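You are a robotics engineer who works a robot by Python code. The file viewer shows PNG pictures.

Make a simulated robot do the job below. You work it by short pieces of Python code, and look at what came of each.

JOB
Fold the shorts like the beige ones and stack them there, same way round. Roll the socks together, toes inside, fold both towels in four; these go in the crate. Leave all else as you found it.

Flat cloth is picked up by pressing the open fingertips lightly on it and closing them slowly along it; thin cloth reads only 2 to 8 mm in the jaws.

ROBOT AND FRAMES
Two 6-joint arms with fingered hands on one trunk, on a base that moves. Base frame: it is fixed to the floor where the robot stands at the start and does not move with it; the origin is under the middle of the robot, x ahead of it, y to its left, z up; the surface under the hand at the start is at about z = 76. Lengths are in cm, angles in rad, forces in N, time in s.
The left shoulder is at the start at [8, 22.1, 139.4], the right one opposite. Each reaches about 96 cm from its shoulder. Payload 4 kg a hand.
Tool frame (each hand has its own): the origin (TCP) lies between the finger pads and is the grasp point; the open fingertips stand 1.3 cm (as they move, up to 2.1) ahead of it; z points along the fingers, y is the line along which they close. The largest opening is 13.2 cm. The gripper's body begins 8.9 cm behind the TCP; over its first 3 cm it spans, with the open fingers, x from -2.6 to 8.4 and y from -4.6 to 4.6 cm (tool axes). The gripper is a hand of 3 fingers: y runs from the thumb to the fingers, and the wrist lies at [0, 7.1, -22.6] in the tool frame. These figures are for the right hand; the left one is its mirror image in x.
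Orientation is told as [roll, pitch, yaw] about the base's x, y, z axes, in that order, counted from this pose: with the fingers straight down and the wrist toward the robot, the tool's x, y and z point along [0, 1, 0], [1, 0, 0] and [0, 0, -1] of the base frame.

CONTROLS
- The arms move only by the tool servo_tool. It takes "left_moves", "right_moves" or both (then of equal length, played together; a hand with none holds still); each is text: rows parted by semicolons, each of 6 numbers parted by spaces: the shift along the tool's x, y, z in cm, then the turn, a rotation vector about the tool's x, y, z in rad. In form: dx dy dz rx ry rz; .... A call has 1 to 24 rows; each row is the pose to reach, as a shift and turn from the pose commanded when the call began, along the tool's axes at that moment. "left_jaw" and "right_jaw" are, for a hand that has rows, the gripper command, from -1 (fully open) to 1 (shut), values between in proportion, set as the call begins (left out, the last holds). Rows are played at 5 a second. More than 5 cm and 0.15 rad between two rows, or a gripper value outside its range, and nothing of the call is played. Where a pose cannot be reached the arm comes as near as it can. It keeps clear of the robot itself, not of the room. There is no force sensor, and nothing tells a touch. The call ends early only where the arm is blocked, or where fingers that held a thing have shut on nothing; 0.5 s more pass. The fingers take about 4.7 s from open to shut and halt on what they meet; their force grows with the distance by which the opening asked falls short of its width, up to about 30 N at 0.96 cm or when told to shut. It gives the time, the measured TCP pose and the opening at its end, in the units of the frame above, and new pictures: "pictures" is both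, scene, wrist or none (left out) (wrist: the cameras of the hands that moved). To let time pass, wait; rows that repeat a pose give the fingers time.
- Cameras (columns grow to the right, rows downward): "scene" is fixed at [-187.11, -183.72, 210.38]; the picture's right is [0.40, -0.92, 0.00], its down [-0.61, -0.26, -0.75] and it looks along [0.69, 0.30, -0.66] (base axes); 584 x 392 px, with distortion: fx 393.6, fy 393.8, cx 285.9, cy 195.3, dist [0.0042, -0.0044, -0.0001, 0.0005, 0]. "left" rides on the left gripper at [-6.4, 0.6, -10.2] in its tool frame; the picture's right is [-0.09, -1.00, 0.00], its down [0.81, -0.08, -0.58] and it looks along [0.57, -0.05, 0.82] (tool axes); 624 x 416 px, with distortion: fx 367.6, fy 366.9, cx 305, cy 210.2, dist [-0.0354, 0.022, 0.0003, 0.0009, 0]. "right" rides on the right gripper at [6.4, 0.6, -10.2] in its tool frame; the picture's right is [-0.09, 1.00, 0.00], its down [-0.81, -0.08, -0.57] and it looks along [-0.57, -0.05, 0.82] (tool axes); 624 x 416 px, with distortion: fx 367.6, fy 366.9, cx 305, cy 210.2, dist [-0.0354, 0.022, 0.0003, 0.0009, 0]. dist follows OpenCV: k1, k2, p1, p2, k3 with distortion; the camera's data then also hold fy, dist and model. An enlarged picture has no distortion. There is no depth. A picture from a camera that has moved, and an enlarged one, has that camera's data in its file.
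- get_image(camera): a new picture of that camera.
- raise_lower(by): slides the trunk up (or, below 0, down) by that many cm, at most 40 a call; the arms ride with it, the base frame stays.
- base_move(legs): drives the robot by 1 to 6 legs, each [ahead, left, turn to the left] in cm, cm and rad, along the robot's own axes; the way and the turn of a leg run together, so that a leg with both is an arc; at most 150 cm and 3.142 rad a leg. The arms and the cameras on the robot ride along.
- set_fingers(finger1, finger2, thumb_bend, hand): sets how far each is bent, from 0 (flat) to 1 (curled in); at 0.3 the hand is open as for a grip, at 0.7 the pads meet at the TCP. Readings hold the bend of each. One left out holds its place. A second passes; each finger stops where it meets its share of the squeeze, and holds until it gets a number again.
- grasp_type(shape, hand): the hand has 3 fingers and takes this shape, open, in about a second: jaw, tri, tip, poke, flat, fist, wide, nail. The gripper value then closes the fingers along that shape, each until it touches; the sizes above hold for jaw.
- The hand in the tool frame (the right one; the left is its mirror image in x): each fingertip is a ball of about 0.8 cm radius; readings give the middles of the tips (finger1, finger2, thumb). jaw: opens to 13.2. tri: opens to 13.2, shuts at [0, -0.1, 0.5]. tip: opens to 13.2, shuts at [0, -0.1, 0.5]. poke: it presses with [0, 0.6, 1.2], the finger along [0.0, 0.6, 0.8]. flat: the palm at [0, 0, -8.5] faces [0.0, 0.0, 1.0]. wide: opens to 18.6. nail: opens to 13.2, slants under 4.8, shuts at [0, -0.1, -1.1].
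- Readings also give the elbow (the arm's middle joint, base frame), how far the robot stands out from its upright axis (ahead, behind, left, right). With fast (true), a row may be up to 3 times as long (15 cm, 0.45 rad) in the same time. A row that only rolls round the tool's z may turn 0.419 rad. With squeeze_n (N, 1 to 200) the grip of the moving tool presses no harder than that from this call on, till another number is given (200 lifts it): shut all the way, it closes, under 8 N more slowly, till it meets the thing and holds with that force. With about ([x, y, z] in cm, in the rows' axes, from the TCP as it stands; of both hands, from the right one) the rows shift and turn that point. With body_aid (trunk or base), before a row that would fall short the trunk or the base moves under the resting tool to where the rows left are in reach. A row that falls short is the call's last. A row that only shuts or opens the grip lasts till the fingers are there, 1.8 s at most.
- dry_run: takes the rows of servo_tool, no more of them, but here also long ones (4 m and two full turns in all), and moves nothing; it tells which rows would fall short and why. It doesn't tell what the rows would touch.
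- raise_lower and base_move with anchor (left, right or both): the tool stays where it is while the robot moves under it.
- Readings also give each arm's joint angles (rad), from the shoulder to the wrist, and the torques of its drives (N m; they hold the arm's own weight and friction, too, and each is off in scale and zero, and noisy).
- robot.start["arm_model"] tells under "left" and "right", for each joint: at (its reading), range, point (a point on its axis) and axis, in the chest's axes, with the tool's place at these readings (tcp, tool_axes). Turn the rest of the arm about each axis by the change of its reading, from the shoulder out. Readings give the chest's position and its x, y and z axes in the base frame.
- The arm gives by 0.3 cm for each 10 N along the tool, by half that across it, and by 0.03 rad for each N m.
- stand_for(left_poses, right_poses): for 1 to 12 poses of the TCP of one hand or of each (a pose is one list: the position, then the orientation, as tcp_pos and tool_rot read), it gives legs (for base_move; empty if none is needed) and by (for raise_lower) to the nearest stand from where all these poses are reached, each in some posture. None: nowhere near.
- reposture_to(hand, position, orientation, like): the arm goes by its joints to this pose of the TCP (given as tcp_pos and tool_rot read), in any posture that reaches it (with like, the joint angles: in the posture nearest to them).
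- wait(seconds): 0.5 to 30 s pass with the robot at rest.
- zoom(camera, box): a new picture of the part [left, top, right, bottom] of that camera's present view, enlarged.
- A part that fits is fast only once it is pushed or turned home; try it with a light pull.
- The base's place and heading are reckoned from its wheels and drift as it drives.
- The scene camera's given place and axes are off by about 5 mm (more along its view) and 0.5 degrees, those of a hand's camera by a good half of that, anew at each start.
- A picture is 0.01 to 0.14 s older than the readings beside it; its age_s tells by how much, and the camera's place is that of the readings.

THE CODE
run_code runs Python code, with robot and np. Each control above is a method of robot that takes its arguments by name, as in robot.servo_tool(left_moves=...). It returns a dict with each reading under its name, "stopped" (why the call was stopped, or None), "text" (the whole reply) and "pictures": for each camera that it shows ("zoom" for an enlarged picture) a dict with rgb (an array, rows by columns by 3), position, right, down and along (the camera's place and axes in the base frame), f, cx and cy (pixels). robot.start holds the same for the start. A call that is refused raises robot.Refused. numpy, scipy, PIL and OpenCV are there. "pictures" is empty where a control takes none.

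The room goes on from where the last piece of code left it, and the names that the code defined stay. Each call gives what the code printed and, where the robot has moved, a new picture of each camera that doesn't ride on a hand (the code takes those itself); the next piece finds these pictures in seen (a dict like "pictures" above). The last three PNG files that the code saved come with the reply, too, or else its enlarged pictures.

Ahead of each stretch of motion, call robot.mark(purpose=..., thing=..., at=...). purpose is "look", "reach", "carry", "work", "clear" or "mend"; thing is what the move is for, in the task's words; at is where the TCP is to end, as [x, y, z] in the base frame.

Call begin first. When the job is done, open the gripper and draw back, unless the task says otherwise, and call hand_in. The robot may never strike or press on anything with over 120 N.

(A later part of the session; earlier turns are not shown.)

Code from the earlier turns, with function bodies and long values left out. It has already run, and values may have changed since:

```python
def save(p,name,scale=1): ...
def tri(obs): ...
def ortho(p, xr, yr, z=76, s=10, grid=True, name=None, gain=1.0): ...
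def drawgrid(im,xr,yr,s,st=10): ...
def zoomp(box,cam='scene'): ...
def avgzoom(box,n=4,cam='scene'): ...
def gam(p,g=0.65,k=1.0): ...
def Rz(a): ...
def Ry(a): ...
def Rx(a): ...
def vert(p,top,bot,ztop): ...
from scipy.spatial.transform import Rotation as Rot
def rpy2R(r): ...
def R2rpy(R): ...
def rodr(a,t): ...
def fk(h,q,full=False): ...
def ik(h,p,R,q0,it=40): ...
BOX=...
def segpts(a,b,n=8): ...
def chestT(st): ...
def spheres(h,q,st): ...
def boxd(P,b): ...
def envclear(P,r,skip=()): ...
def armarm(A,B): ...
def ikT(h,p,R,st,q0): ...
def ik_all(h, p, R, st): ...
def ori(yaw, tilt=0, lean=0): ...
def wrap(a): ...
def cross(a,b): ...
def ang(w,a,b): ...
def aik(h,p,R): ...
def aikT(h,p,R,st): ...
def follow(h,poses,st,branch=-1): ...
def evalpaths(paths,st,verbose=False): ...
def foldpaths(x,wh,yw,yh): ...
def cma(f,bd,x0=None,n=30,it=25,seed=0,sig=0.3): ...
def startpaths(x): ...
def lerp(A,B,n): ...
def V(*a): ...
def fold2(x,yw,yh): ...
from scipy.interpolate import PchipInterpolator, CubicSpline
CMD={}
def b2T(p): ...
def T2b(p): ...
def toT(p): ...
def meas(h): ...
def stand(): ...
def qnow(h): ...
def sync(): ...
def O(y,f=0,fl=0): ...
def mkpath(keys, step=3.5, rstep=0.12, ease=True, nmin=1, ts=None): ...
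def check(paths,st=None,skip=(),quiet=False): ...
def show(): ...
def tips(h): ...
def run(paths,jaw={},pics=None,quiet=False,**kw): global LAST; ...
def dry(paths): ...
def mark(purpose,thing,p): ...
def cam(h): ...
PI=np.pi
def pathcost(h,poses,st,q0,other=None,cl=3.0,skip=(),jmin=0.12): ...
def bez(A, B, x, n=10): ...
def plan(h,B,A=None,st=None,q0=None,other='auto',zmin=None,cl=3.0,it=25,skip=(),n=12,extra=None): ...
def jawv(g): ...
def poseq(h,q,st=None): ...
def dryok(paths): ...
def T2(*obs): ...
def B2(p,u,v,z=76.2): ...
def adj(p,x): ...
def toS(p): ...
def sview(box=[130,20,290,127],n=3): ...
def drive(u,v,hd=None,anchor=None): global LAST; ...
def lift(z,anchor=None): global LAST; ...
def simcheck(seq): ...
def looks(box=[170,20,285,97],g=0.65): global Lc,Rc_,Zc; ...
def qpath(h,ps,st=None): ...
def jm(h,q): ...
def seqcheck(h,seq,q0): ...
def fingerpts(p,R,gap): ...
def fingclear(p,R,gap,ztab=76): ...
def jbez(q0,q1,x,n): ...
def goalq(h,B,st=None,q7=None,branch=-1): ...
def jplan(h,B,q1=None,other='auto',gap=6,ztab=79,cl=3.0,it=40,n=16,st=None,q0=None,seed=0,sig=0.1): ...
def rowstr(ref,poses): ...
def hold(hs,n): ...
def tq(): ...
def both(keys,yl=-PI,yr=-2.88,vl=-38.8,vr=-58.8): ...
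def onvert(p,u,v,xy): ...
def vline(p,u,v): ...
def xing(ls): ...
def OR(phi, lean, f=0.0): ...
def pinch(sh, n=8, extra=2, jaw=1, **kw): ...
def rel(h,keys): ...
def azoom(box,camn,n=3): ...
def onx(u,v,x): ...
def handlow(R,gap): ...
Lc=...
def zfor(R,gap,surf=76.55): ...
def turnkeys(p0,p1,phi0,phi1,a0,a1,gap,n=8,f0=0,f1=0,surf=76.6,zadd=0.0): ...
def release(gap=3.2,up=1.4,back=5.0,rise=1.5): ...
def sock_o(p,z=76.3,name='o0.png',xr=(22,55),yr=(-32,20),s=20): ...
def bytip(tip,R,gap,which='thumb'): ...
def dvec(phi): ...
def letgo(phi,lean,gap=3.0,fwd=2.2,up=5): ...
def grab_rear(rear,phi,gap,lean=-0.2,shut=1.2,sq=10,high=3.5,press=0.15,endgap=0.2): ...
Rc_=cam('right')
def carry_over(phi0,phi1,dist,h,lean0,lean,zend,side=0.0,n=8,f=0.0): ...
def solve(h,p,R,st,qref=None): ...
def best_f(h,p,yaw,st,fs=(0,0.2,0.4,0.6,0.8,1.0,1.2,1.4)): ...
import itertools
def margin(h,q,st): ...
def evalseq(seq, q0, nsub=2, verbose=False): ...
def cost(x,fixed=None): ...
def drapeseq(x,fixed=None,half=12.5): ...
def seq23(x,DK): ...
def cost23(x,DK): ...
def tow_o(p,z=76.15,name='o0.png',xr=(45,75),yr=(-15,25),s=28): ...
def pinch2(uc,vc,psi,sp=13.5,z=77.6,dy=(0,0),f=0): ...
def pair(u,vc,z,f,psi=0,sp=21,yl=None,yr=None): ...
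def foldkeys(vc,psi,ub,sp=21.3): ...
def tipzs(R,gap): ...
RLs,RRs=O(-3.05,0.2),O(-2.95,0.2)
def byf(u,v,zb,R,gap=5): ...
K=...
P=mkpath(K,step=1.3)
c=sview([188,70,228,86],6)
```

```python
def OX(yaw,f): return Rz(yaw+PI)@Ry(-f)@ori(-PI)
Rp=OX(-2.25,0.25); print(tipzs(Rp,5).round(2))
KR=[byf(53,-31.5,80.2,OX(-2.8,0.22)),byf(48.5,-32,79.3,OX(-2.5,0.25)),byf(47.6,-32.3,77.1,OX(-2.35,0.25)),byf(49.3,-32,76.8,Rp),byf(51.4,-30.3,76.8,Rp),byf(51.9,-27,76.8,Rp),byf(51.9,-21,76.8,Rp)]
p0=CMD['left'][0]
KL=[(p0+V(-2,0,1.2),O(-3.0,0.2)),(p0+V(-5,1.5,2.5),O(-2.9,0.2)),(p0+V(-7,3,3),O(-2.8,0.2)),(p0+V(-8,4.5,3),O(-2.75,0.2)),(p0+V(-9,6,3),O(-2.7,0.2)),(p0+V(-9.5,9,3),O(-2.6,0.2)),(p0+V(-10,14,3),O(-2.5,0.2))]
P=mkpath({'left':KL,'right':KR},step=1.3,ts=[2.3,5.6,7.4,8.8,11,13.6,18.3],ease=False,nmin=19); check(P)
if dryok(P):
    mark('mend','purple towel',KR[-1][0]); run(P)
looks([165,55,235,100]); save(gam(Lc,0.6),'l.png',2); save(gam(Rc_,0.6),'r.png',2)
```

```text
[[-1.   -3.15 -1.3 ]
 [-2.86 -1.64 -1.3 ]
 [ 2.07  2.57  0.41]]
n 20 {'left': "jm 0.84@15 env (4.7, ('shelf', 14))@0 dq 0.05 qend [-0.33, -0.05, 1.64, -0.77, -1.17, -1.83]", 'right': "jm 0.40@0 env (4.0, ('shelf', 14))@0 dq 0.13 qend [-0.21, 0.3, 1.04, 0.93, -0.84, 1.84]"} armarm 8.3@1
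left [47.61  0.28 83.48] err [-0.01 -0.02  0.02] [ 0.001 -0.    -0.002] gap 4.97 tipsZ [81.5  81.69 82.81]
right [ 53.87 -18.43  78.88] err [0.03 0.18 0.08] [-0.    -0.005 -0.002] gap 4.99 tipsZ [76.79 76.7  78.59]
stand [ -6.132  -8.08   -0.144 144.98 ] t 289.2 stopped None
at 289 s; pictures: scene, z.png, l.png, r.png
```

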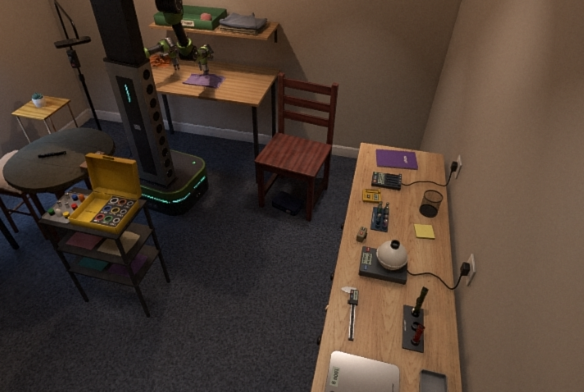

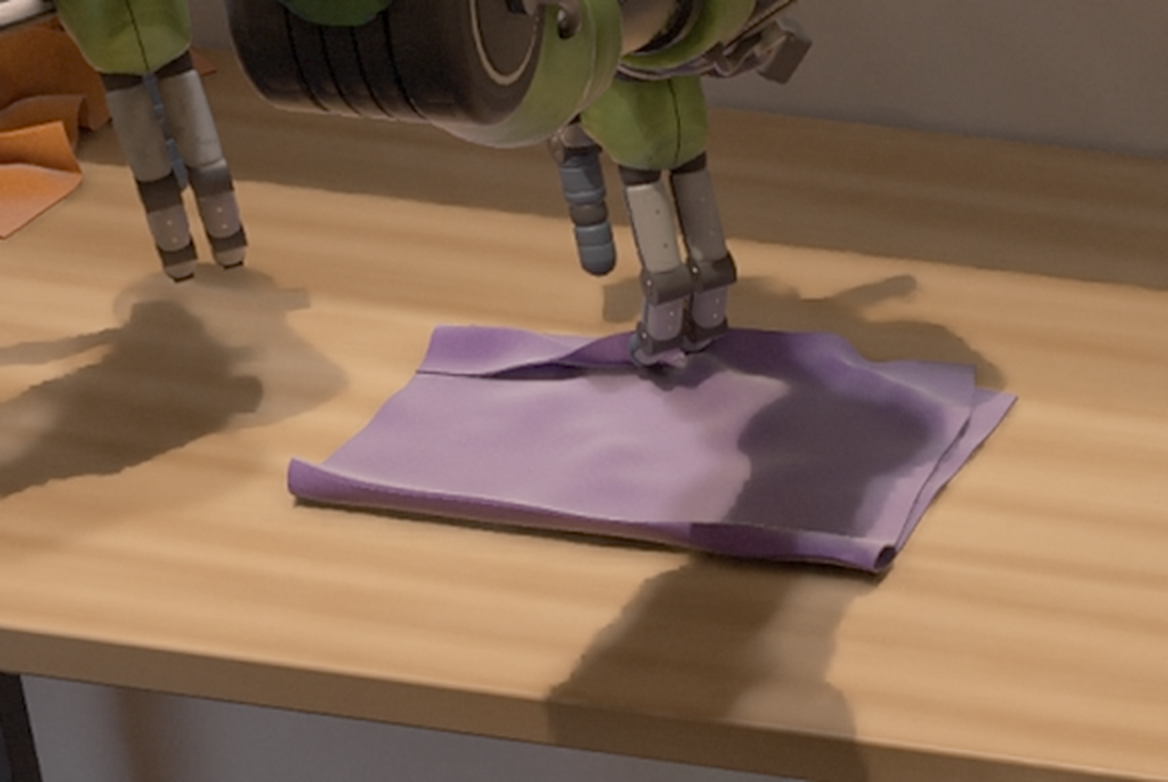

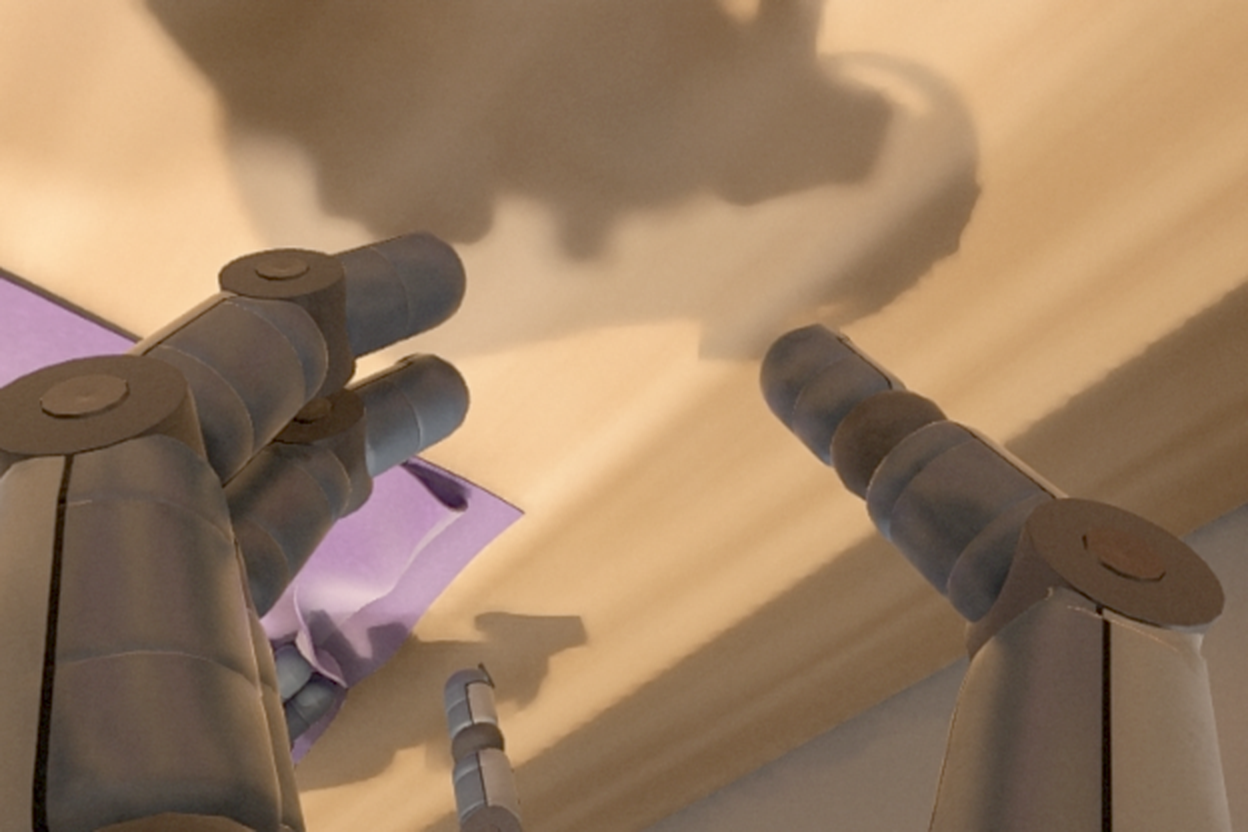

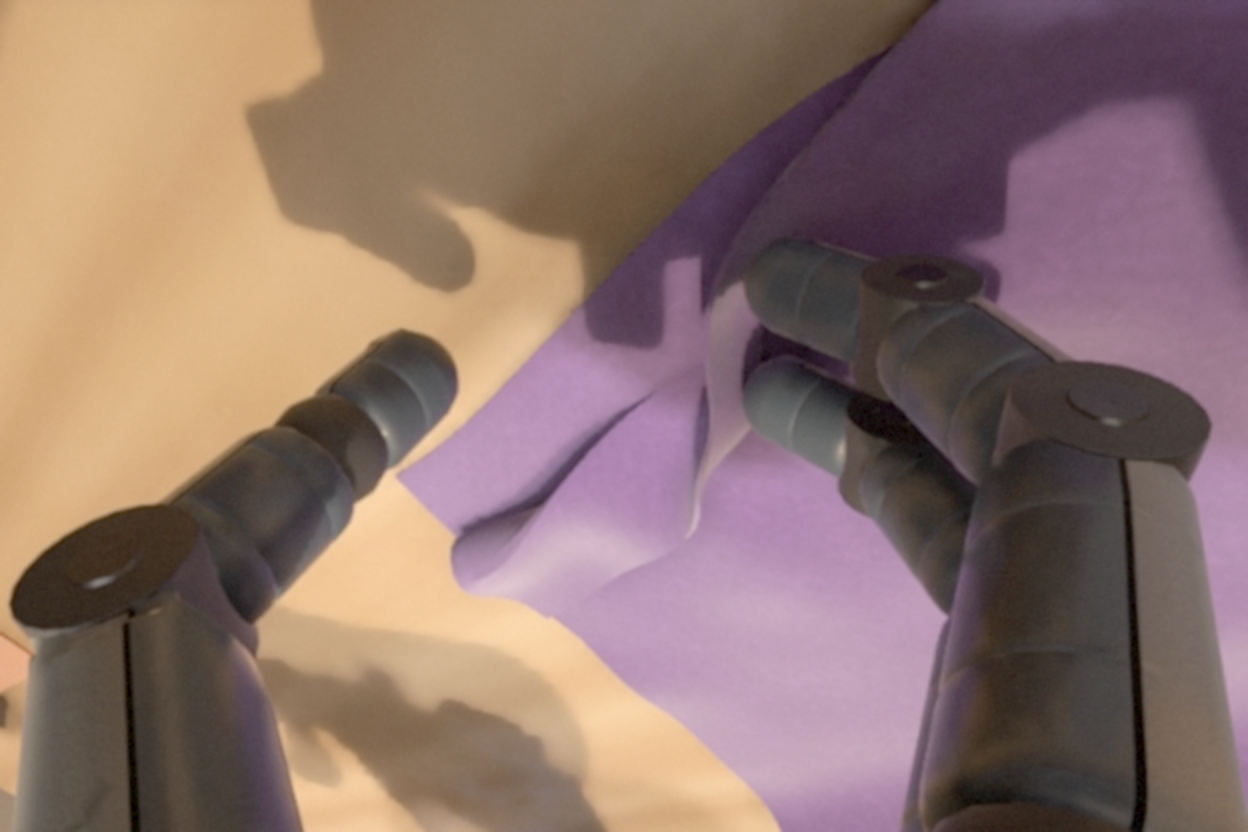

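```python
KR=[byf(52.3,-18,76.9,Rp),byf(52.3,-13.5,76.9,Rp),byf(53.2,-11,76.95,Rp),byf(55.5,-9.5,77.6,Rp)]
p0=CMD['left'][0]
KL=[(p0+V(-1,3,0.3),O(-2.4,0.2)),(p0+V(-3,7,0.6),O(-2.25,0.2)),(p0+V(-4.5,9,1),O(-2.15,0.2)),(p0+V(-6,10,1.5),O(-2.05,0.2))]
P=mkpath({'left':KL,'right':KR},step=1.3,ts=[2.5,6,8.2,10.5],ease=False,nmin=10); check(P)
if dryok(P):
    mark('mend','purple towel',KR[-1][0]); run(P)
looks([165,55,235,100]); save(gam(Lc,0.6),'l.png',2); save(gam(Rc_,0.6),'r.png',2)
```

```text
n 10 {'left': "jm 0.58@9 env (5.3, ('lampB', 5))@9 dq 0.03 qend [-0.15, -0.22, 1.86, -0.76, -1.36, -1.64]", 'right': "jm 0.70@9 env (5.0, ('shelf', 14))@9 dq 0.08 qend [-0.42, 0.51, 0.74, 0.94, -0.62, 1.91]"} armarm 13.5@0
left [41.71 10.32 84.98] err [0.09 0.02 0.02] [ 0.001 -0.004 -0.003] gap 4.97 tipsZ [83.16 83.48 84.1 ]
right [57.43 -6.98 79.73] err [-0.01  0.12  0.13] [-0.    -0.005 -0.001] gap 4.99 tipsZ [77.64 77.55 79.44]
stand [ -6.12   -8.001  -0.144 144.98 ] t 292.4 stopped None
at 292 s; pictures: scene, z.png, l.png, r.png
```

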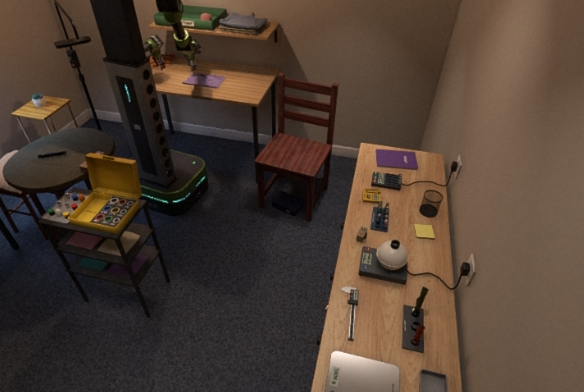

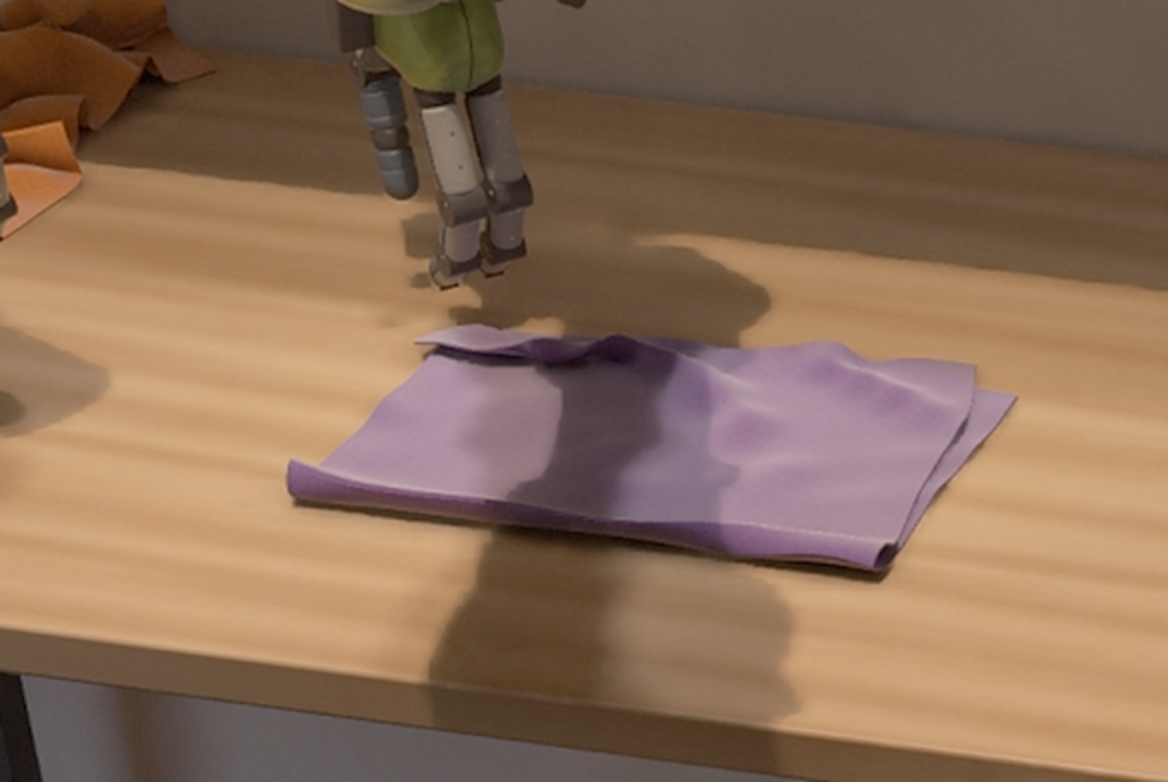

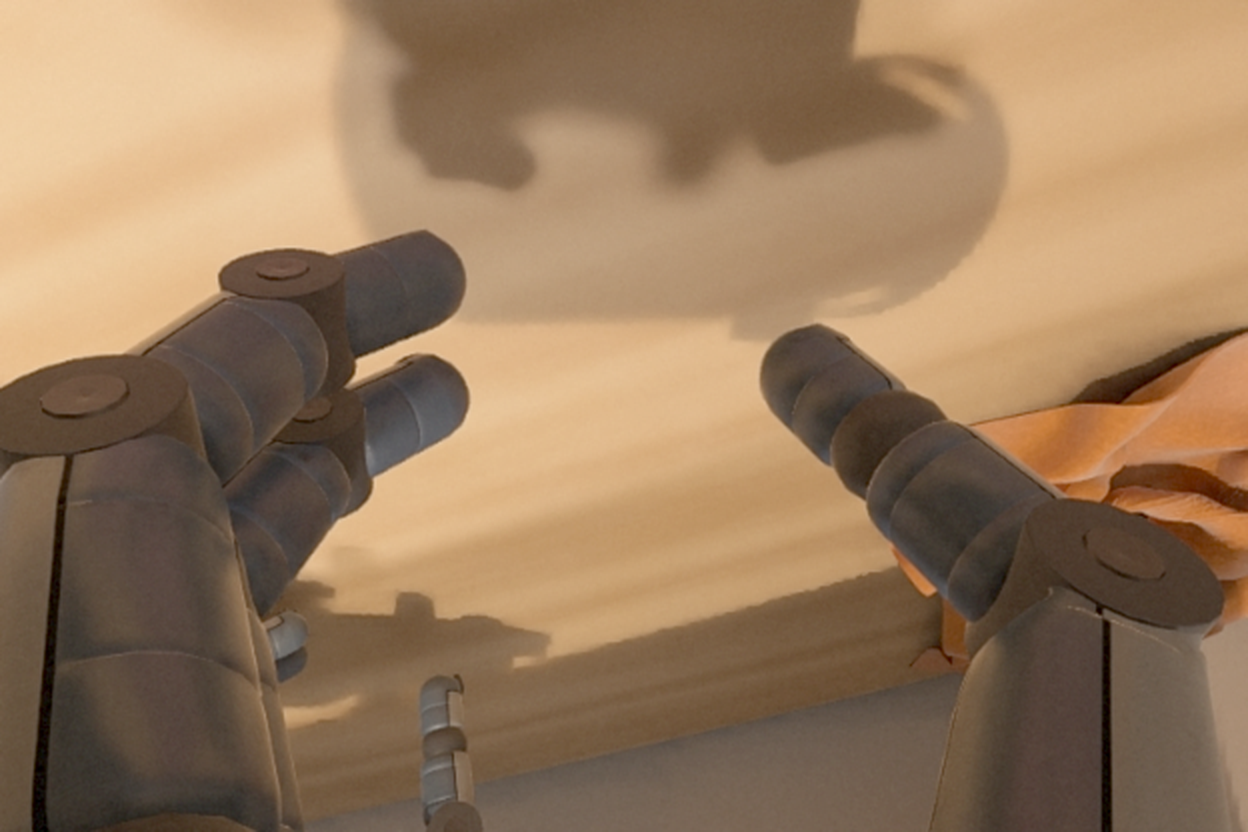

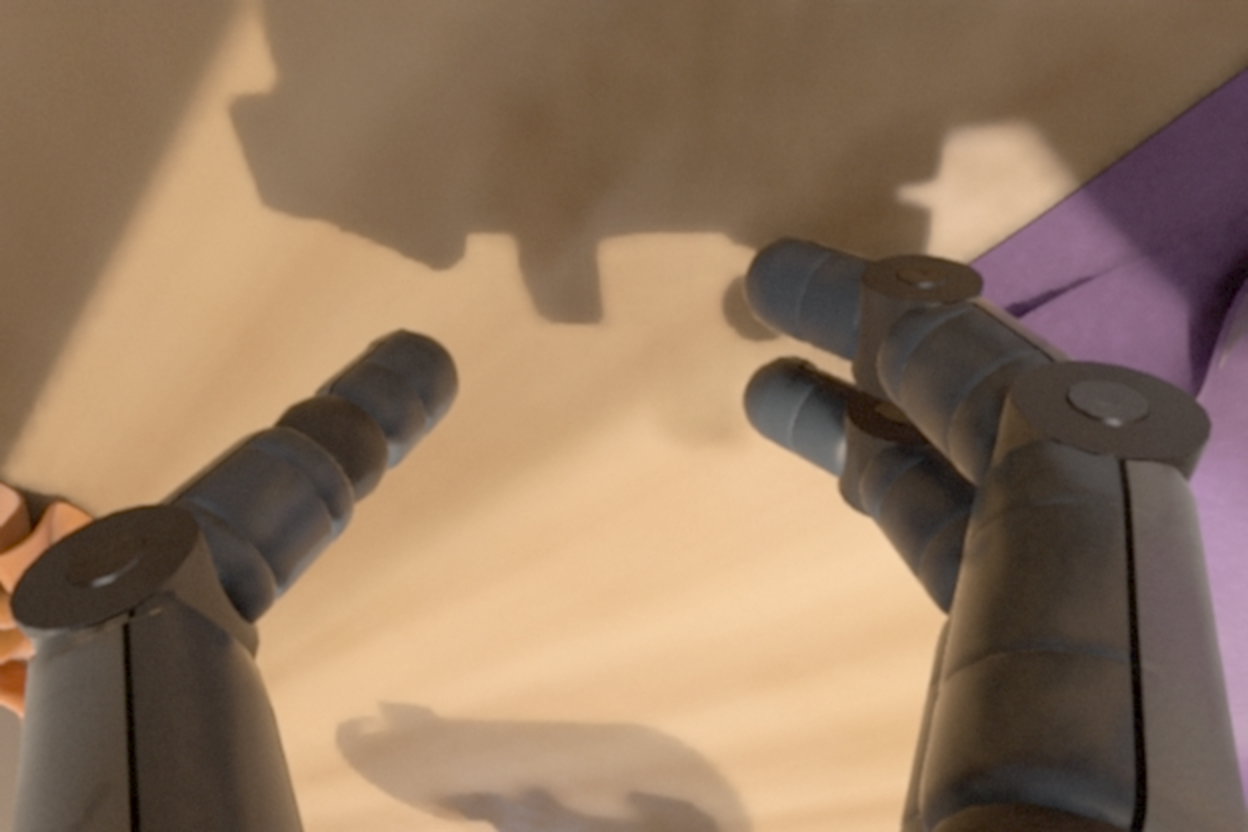

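```python
print([B2(Zc,*p,77.5) for p in [(417,343),(470,350),(560,357),(620,340)]])
Rq=OX(-2.6,0.3)
KR=[byf(53,-10.5,80,OX(-2.35,0.27)),byf(48,-12.5,79.6,OX(-2.5,0.3)),byf(46.2,-13.3,77.6,Rq),byf(47.8,-13.3,76.8,Rq),byf(52,-13.3,76.85,Rq),byf(55,-13.3,76.9,Rq),byf(57,-13.3,77.4,Rq)]
P=mkpath({'right':KR},step=1.5); check(P)
if dryok(P):
    mark('mend','purple towel',KR[-1][0]); run(P)
looks([165,55,235,100]); save(gam(Lc,0.6),'l.png',2); save(gam(Rc_,0.6),'r.png',2)
```

```text
[array([48.8, -9.7, 77.5]), array([ 48.8, -12.3,  77.5]), array([ 49.2, -16.6,  77.5]), array([ 51.7, -18.5,  77.5])]
n 18 {'right': "jm 0.40@8 env (3.8, ('shelf', 14))@2 dq 0.10 qend [-0.39, 0.43, 0.84, 0.71, -0.38, 2.3]"} armarm 15.0@6
left [41.72 10.31 84.98] err [0.1  0.01 0.02] [ 0.001 -0.004 -0.003] gap 4.97 tipsZ [83.16 83.48 84.1 ]
right [ 59.58 -11.64  79.67] err [0.01 0.11 0.12] [0.002 0.001 0.002] gap 4.99 tipsZ [77.43 77.36 79.54]
stand [ -6.112  -8.013  -0.144 144.98 ] t 296.4 stopped None
at 296 s; pictures: scene, z.png, l.png, r.png
```

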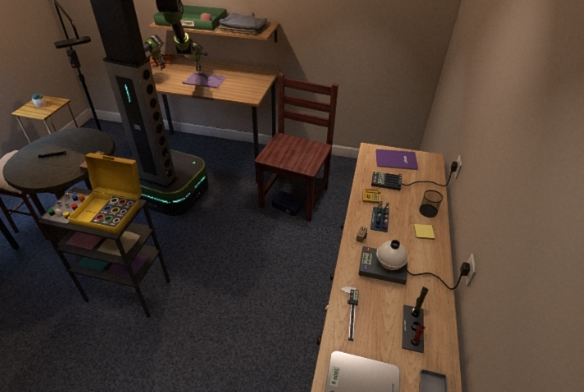

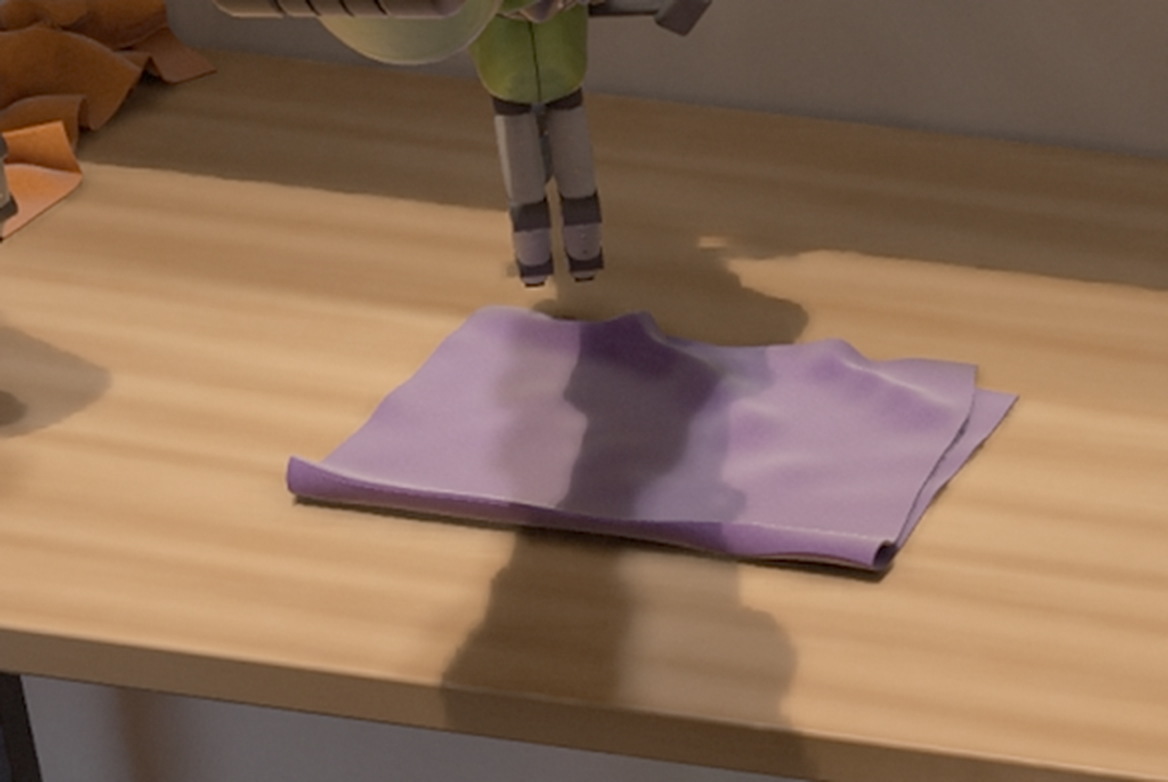

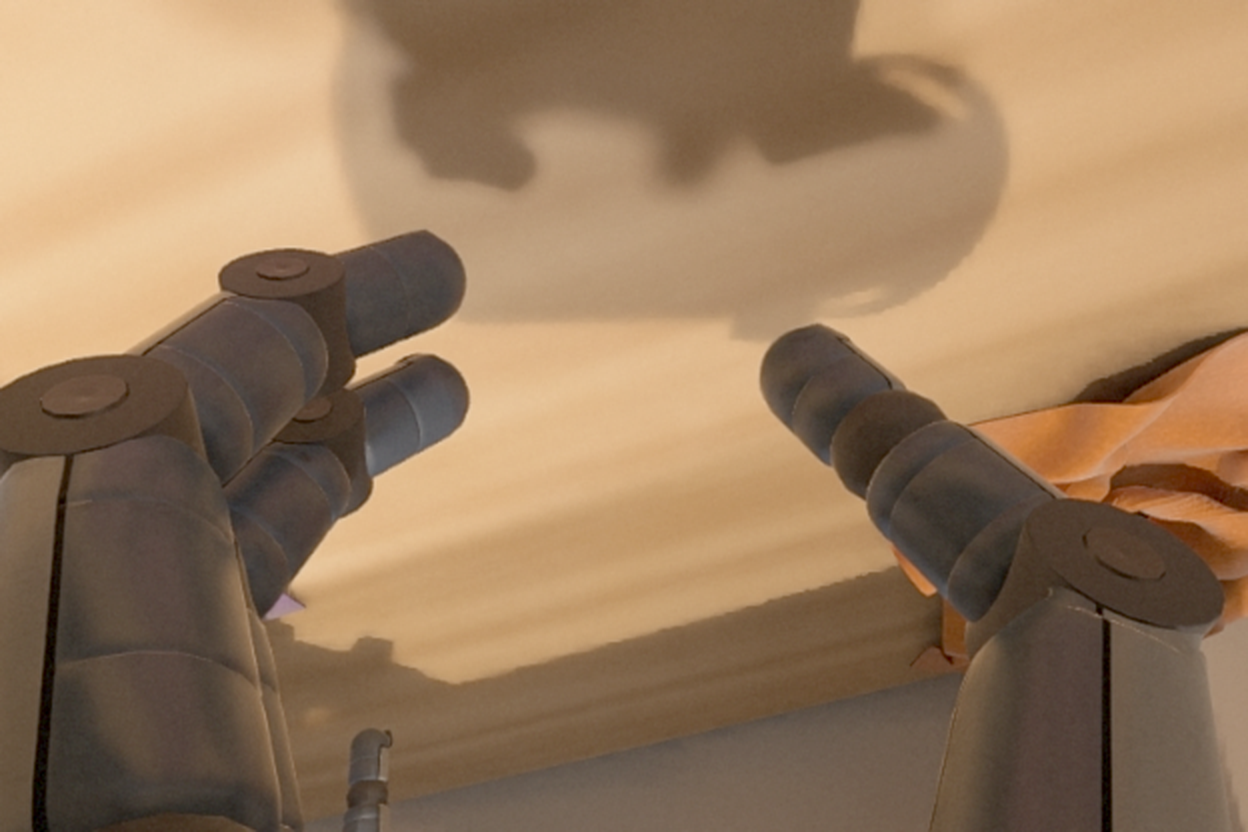

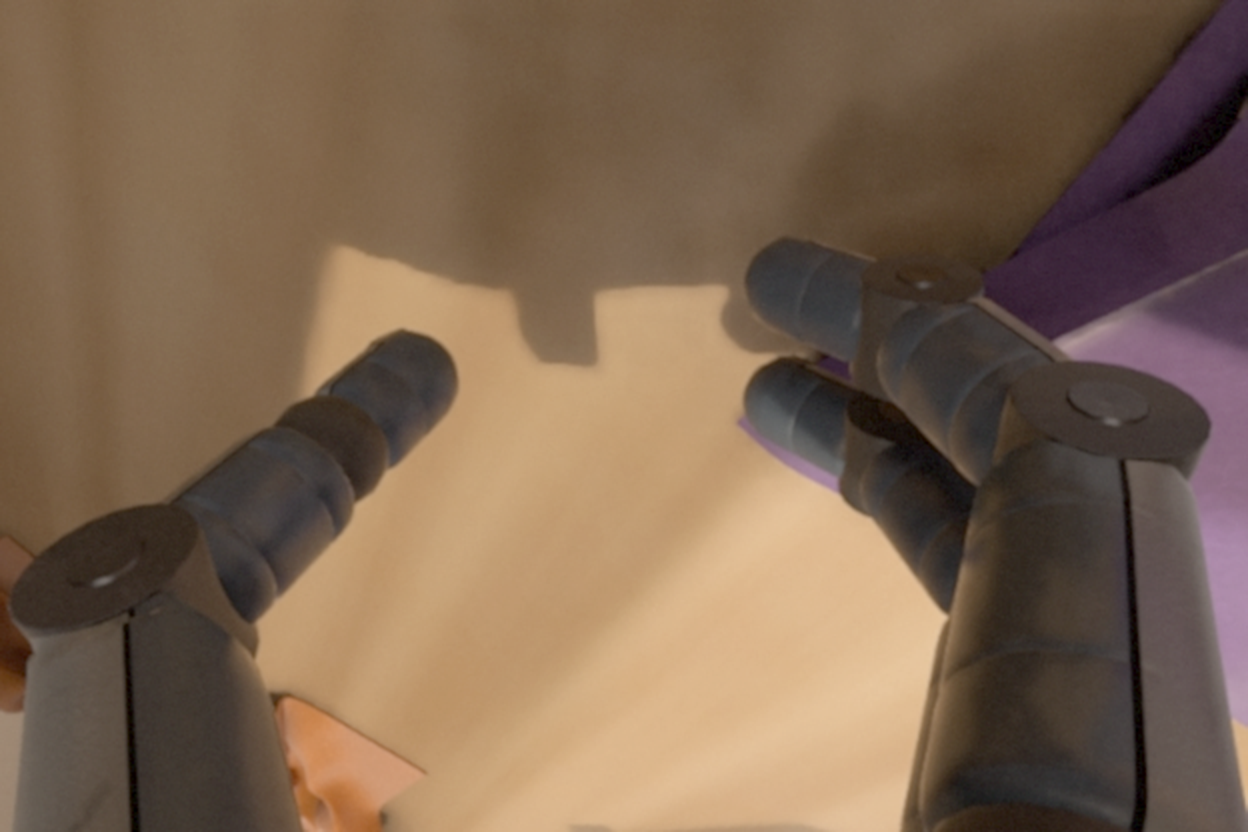

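```python
c=sview([180,68,228,92],6); save(gam(c,0.55),'c.png',2)
tow_o(c,76.5,name='o0.png',xr=(30,62),yr=(-42,-5),s=28); tow_o(Rc_,76.5,name='o1.png',xr=(30,62),yr=(-42,-5),s=28)
print('top-left',T2((Rc_,738,422),(Lc,305,606)),B2(Rc_,738,422,76.6),'top-right',B2(Zc,975,365,76.6),B2(Zc,975,365,77.2),'bot-right',B2(Zc,1017,396,76.15),'fold',B2(Zc,295,502,76.1),B2(Zc,880,571,76.1))
```

```text
top-left (array([56.54, -9.76, 75.88]), [0.08, 0.08]) [ 56.8 -10.2  76.6] top-right [ 55.5 -34.4  76.6] [ 54.3 -34.9  77.2] bot-right [ 53.9 -37.   76.2] fold [ 35.1 -10.   76.1] [ 36.  -37.5  76.1]
at 296 s; pictures: c.png, o0.png, o1.png
```

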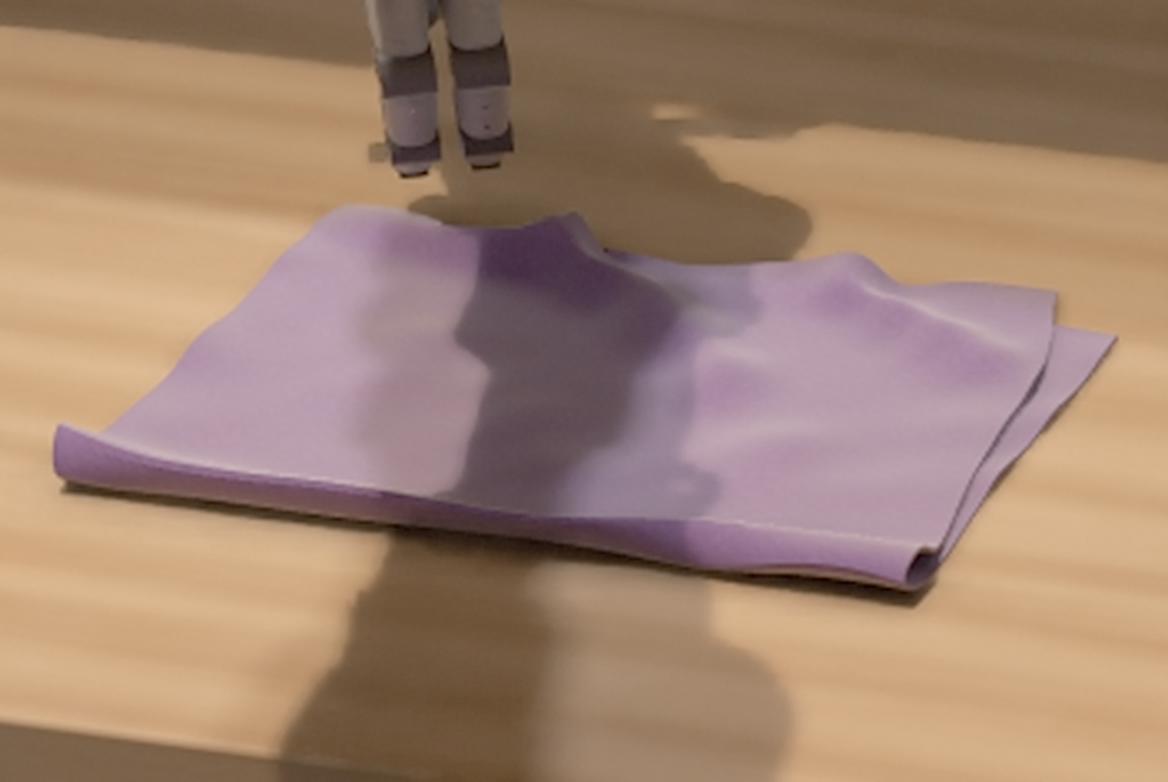

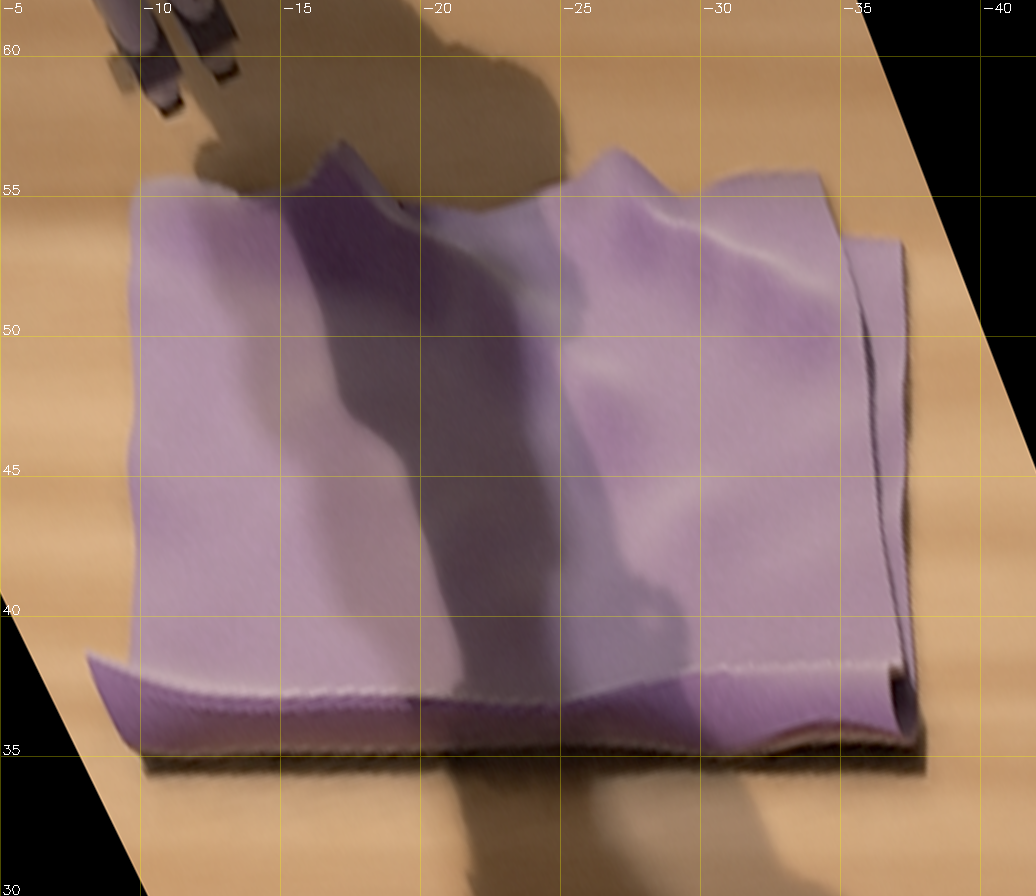

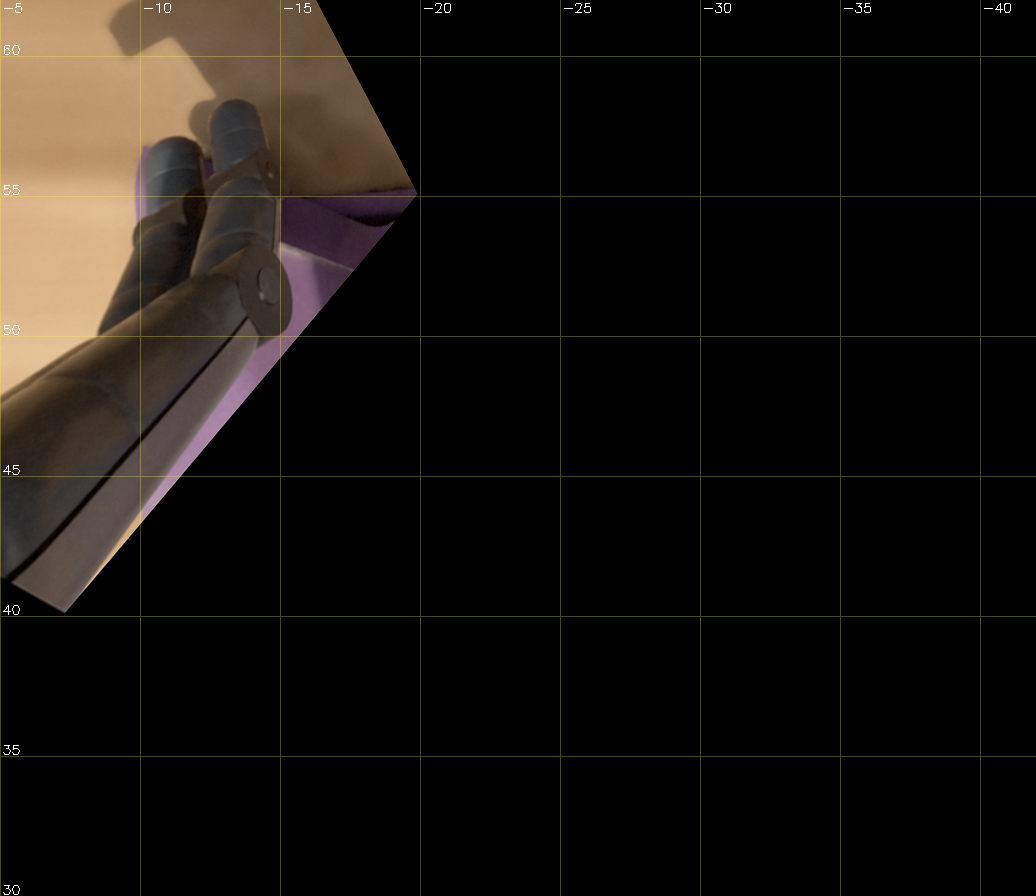

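```python
QM={'left':np.array([-0.3,0.3,1.2,0.3,-1.1,1.6]),'right':np.array([-0.2,0.1,1.5,-0.5,-1.3,-1.4])}
def pinchM(uc,vc,psi=0,sp=15.3,z=77.6,dy=(0,0),f=0):
    a=V(np.cos(psi),np.sin(psi),0); c=V(uc,vc,z)
    return {'left':(c+a*sp/2,O(PI/2+psi+dy[0],f)),'right':(c-a*sp/2,O(PI/2+psi+dy[1],f))}
res=[]
for bu,bv,hd,zt in itertools.product((-6.2,-2,2),(-8,-12),(-0.144,-0.3,-0.45,-0.6),(135,140,145,150)):
    w,t,_=evalseq([((bu,bv,hd,zt),pinchM(45,-23.5))],QM); res.append((round(w,1),bu,bv,hd,zt))
print(sorted(res,reverse=True)[:14]); print([r for r in res if r[1]==-6.2 and r[2]==-8 and r[3]==-0.144])
evalseq([((-6.2,-8,-0.144,145),pinchM(45,-23.5))],QM,verbose=True)
b=sorted(res,reverse=True)[0]; evalseq([(b[1:],pinchM(45,-23.5))],QM,verbose=True)
# crate, line along v
BOX['crate']=([52.8,-31.2,111],[81,14.5,117.5])
BOX_in=dict(BOX)
def crate_mode(on):
    BOX.clear(); BOX.update(BOX_in)
    if on:
        del BOX['crate']; BOX['shelf']=([50.9,-72.2,109.1],[83,19,109.5])
        BOX['crF']=([52.7,-31.2,111],[53.6,14.5,117.5]); BOX['crB']=([79.8,-31.2,111],[81,14.5,117.5]); BOX['crL']=([52.8,13.2,111],[81,14.5,117.5]); BOX['crR']=([52.8,-31.2,111],[81,-30.4,117.5])
crate_mode(True)
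QC={'left':np.array([0.2,0.5,1.4,0.5,-1.2,2.3]),'right':np.array([-0.5,0.5,1.2,-0.5,-1.2,-2.2])}
def pairM(u,vc,z,f,sp=15.3,yl=PI,yr=PI,psi=0): return pair(u,vc,z,f,psi,sp,yl,yr)
res=[]
for bu,bv,hd,vc in itertools.product((-6.2,-2,2),(-8,-14,-20,-26,-32),(-0.3,-0.144,0.1,0.3),(0,-3)):
    st=(bu,bv,hd,157)
    w,t,_=evalseq([(st,pairM(u,vc,z,f,yl=3.0,yr=3.1)) for u,z,f in [(48,133,0.7),(62,133,0.7),(77,126,0.7),(72,119,0.75),(67,113.8,0.8)]],QC,nsub=1); res.append((round(w,1),round(t,1),bu,bv,hd,vc))
print(sorted(res,key=lambda r:r[1])[:14]); crate_mode(False)
```

```text
[(2.8, 2, -8, -0.3, 150), (2.8, -2, -8, -0.3, 150), (2.7, 2, -8, -0.144, 150), (2.7, -2, -12, -0.144, 150), (2.7, -6.2, -8, -0.144, 145), (2.4, 2, -8, -0.45, 150), (2.4, -6.2, -12, -0.3, 150), (2.3, -6.2, -8, -0.45, 150), (2.2, 2, -12, -0.144, 150), (2.2, -2, -8, -0.45, 150), (2.0, 2, -8, -0.144, 145), (2.0, 2, -8, -0.6, 150), (1.9, -2, -8, -0.144, 145), (1.8, 2, -8, -0.3, 145)]
[(0.1, -6.2, -8, -0.144, 135), (0.8, -6.2, -8, -0.144, 140), (2.7, -6.2, -8, -0.144, 145), (-12, -6.2, -8, -0.144, 150)]
[ 53. -24.  78.] 2.7 {'left': (0.4, (2.8, ('shelf', 12)), [-0.4, 0.7, 0.4, 0.8, -0.9, 1.7]), 'right': (0.31, (9.0, ('table', 18)), [-0.5, 0.1, 1.3, -0.7, -1.7, -1.2]), 'aa': 2.7}
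[ 53. -24.  78.] 2.8 {'left': (0.9, (3.3, ('shelf', 12)), [-0.3, 0.3, 0.9, 0.7, -0.9, 1.8]), 'right': (0.38, (9.0, ('table', 18)), [-0.7, 0.0, 1.3, -0.6, -1.6, -1.1]), 'aa': 2.8}
[(0.8, 3.2, -6.2, -32, 0.3, -3), (0.8, 3.3, -6.2, -26, 0.3, 0), (0.8, 3.3, -6.2, -32, 0.3, 0), (0.8, 3.3, -2, -32, 0.3, 0), (0.8, 3.3, -2, -32, 0.3, -3), (0.8, np.float64(3.5), -6.2, -32, 0.1, -3), (0.8, 4.0, -6.2, -26, 0.3, -3), (0.8, 4.1, -2, -26, 0.3, 0), (0.8, 4.2, -6.2, -26, 0.1, 0), (0.8, 4.6, -2, -32, 0.1, 0), (0.8, 4.6, 2, -32, 0.3, 0), (0.8, 4.9, -6.2, -26, 0.1, -3), (0.8, 5.0, -2, -26, 0.3, -3), (0.8, 5.4, 2, -32, 0.3, -3)]
at 296 s; pictures: none, as the robot has not moved
```

```python
def turnpath(h,p1,y0,y1,f0,f1,via,fb,n,R0=None,s0=0.0,s1=1.0):
    p0=CMD[h][0]; s=np.linspace(0,1,n+1)[1:]; s=0.75*s+0.25*(0.5-0.5*np.cos(np.pi*s))
    fp=PchipInterpolator([0]+[v[0] for v in via]+[1],np.array([p0]+[v[1] for v in via]+[p1]))
    D=Rot.from_matrix(CMD[h][1]@O(y0,f0).T).as_rotvec()
    out=[]
    for t in s:
        R=Rot.from_rotvec(D*max(0,1-3*t)).as_matrix()@O(y0+(y1-y0)*t,f0+(f1-f0)*t+fb*np.sin(np.pi*t))
        out.append((fp(t),R))
    return out
n=34
PR=turnpath('right',V(37.3,-24,82.5),-2.6,PI/2,0.25,0.03,[(0.15,V(50,-19,82)),(0.4,V(40,-29,84)),(0.7,V(36,-29,84))],0.3,n)
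PL=turnpath('left',V(52,-22.5,81.5),-2.05,PI/2,0.2,0.03,[(0.35,V(44,3,85)),(0.7,V(47,-9,83.5))],0.3,n)
P={'left':PL,'right':PR}; check(P); print(dryok(P))
print(max((Rot.from_matrix(a[1]).inv()*Rot.from_matrix(b[1])).magnitude() for a,b in zip(PR,PR[1:])))
```

```text
n 34 {'left': "jm 0.00@14 env (-0.1, ('shelf', 14))@27 dq 0.13 qend [-0.4, 0.49, 0.9, 0.66, -1.07, 1.88]", 'right': "jm -0.03@23 env (6.2, ('shelf', 14))@0 dq 0.13 qend [-0.5, 0.06, 1.54, -0.68, -1.8, -1.29]"} armarm 1.3@33
right hand would fall short: row 17, 18 (row 17: joint 5 at its end (1 is at the shoulder); short by 0.2 cm and 0.14 rad; another posture of the arm reaches the last pose; with body_aid the robot looks for a place from which the rows are in reach)

False
0.14039903447158675
at 296 s; pictures: scene
```

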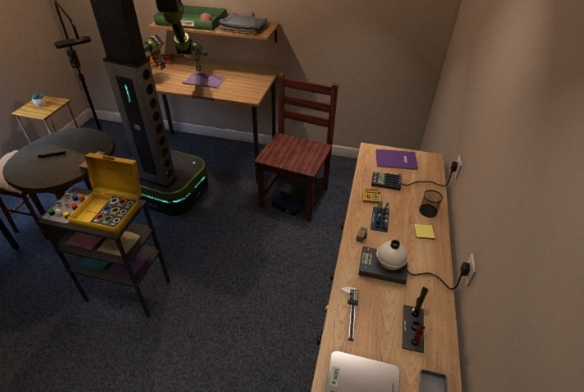

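```python
def turn2(h,p1,y0,y1,f0,f1,x,n):
    p0=CMD[h][0]; s=np.linspace(0,1,n+1)[1:]; s=0.8*s+0.2*(0.5-0.5*np.cos(np.pi*s))
    fp=PchipInterpolator([0,0.3,0.7,1],np.array([p0,x[0:3],x[3:6],p1])); ff=PchipInterpolator([0,0.3,0.55,0.8,1],[f0,x[6],x[7],x[8],f1])
    D=Rot.from_matrix(CMD[h][1]@O(y0,f0).T).as_rotvec()
    return [(fp(t),Rot.from_rotvec(D*max(0,1-3*t)).as_matrix()@O(y0+(y1-y0)*t,float(ff(t)))) for t in s]
st=stand(); q0={h:qnow(h) for h in('left','right')}
def mk(x,n): return {'left':turn2('left',V(52.6,-23,80.2),-2.05,PI/2,0.2,0.0,x[:9],n),'right':turn2('right',V(37,-24,80.6),-2.6,PI/2,0.25,0.05,x[9:],n)}
def cst(x):
    P=mk(x,12); w,t,_=evalseq([(st,{h:P[h][i] for h in P}) for i in range(12)],q0,nsub=1)
    L=sum(np.linalg.norm(np.diff([CMD[h][0]]+[p for p,R in P[h]],axis=0),axis=1).sum() for h in P)
    return -2*min(w,3)+0.5*t+0.05*L+0.5*(np.sum(x[6:9])+np.sum(x[15:18]))
bdL=[(35,50),(-10,12),(81,88),(38,54),(-25,0),(80.5,88),(0,0.9),(0,0.9),(0,0.9)]; bdR=[(36,55),(-35,-12),(81,88),(32,48),(-40,-20),(81,88),(0,0.9),(0,0.9),(0,0.9)]
o=cma(cst,bdL+bdR,n=40,it=35,sig=0.2); print(o[0],np.round(o[1],2).tolist())
P=mk(o[1],36); check(P); print(dryok(P))
print(max((Rot.from_matrix(a[1]).inv()*Rot.from_matrix(b[1])).magnitude() for h in P for a,b in zip(P[h],P[h][1:])))
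```

```text
2.7295756605469594 [46.5, 1.24, 83.02, 47.31, -1.99, 81.6, 0.56, 0.59, 0.64, 43.23, -21.18, 81.1, 40.59, -22.77, 81.14, 0.03, 0.47, 0.51]
n 36 {'left': "jm 0.22@14 env (1.5, ('shelf', 13))@35 dq 0.23 qend [-0.4, 0.57, 0.73, 0.7, -1.02, 1.82]", 'right': "jm 0.20@23 env (4.1, ('shelf', 14))@11 dq 0.13 qend [-0.51, 0.05, 1.5, -0.67, -1.75, -1.24]"} armarm 2.6@35
True
0.1497362966809548
at 296 s; pictures: scene
```

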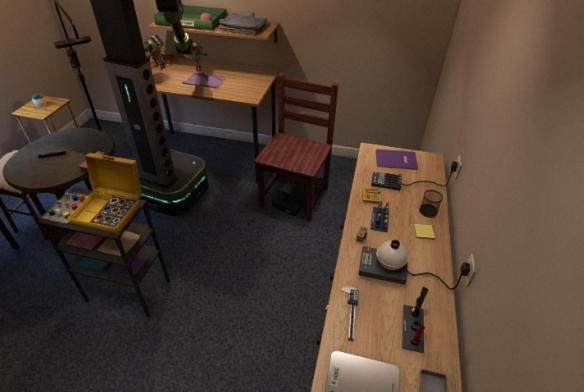

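```python
def closest(ps,st=None,qr=None):
    st=st or stand(); S={h:spheres(h,solve(h,*ps[h],st,(qr or QM)[h]),st) for h in ps}
    D=np.linalg.norm(S['left'][0][:,None]-S['right'][0][None],axis=2)-S['left'][1][:,None]-S['right'][1][None]
    i=np.dstack(np.unravel_index(np.argsort(D.ravel())[:4],D.shape))[0]
    return [(tuple(k.tolist()),round(D[tuple(k)],1)) for k in i],S
c_,S=closest(pinchM(45,-23.5)); print(c_); print(S['left'][0][6:20].round(0).tolist()); print(S['right'][0][6:20].round(0).tolist())
for dy in [(0,0),(0.15,0),(-0.15,0),(0,0.15),(0,-0.15),(-0.15,0.15),(0.15,-0.15)]:
    for psi in (0,0.06): print(dy,psi,closest(pinchM(45,-23.5,psi,dy=dy))[0][0],round(evalseq([(stand(),pinchM(45,-23.5,psi,dy=dy))],QM)[0],1))
```

```text
[((11, 14), np.float64(2.7)), ((12, 14), np.float64(2.8)), ((10, 14), np.float64(3.9)), ((13, 14), np.float64(4.5))]
[[28.0, -1.0, 118.0], [31.0, -3.0, 116.0], [34.0, -5.0, 114.0], [37.0, -7.0, 111.0], [40.0, -9.0, 109.0], [43.0, -11.0, 107.0], [46.0, -13.0, 105.0], [50.0, -15.0, 102.0], [53.0, -16.0, 100.0], [53.0, -18.0, 97.0], [53.0, -20.0, 94.0], [53.0, -22.0, 91.0], [53.0, -24.0, 88.0], [59.0, -23.0, 88.0]]
[[6.0, -28.0, 108.0], [10.0, -27.0, 107.0], [14.0, -25.0, 106.0], [18.0, -24.0, 105.0], [22.0, -22.0, 104.0], [26.0, -21.0, 103.0], [30.0, -19.0, 102.0], [33.0, -18.0, 101.0], [37.0, -16.0, 100.0], [37.0, -18.0, 97.0], [37.0, -20.0, 94.0], [37.0, -22.0, 91.0], [37.0, -23.0, 88.0], [31.0, -23.0, 88.0]]
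(0, 0) 0 ((11, 14), np.float64(2.7)) 2.7
(0, 0) 0.06 ((11, 14), np.float64(2.8)) 2.8
(0.15, 0) 0 ((12, 14), np.float64(1.7)) 1.7
(0.15, 0) 0.06 ((12, 14), np.float64(1.9)) 1.9
Traceback (most recent call last):
  File "code148", line 8, in <module>
    for psi in (0,0.06): print(dy,psi,closest(pinchM(45,-23.5,psi,dy=dy))[0][0],round(evalseq([(stand(),pinchM(45,-23.5,psi,dy=dy))],QM)[0],1))
                                      ~~~~~~~^^^^^^^^^^^^^^^^^^^^^^^^^^^^
  File "code148", line 2, in closest
    st=st or stand(); S={h:spheres(h,solve(h,*ps[h],st,(qr or QM)[h]),st) for h in ps}
                           ~~~~~~~^^^^^^^^^^^^^^^^^^^^^^^^^^^^^^^^^^^^^^^
  File "code7", line 10, in spheres
    Rc,tc=chestT(st); p,R,pts,axs=fk(h,q,True); sx=-1 if h=='left' else 1
                                  ~~^^^^^^^^^^
  File "code5", line 25, in fk
    Ri=rodr(m['ax'][i],q[i]-m['at'][i]); ti=m['pt'][i]-Ri@m['pt'][i]
                       ~^^^
TypeError: 'NoneType' object is not subscriptable
at 296 s; pictures: none, as the robot has not moved
```

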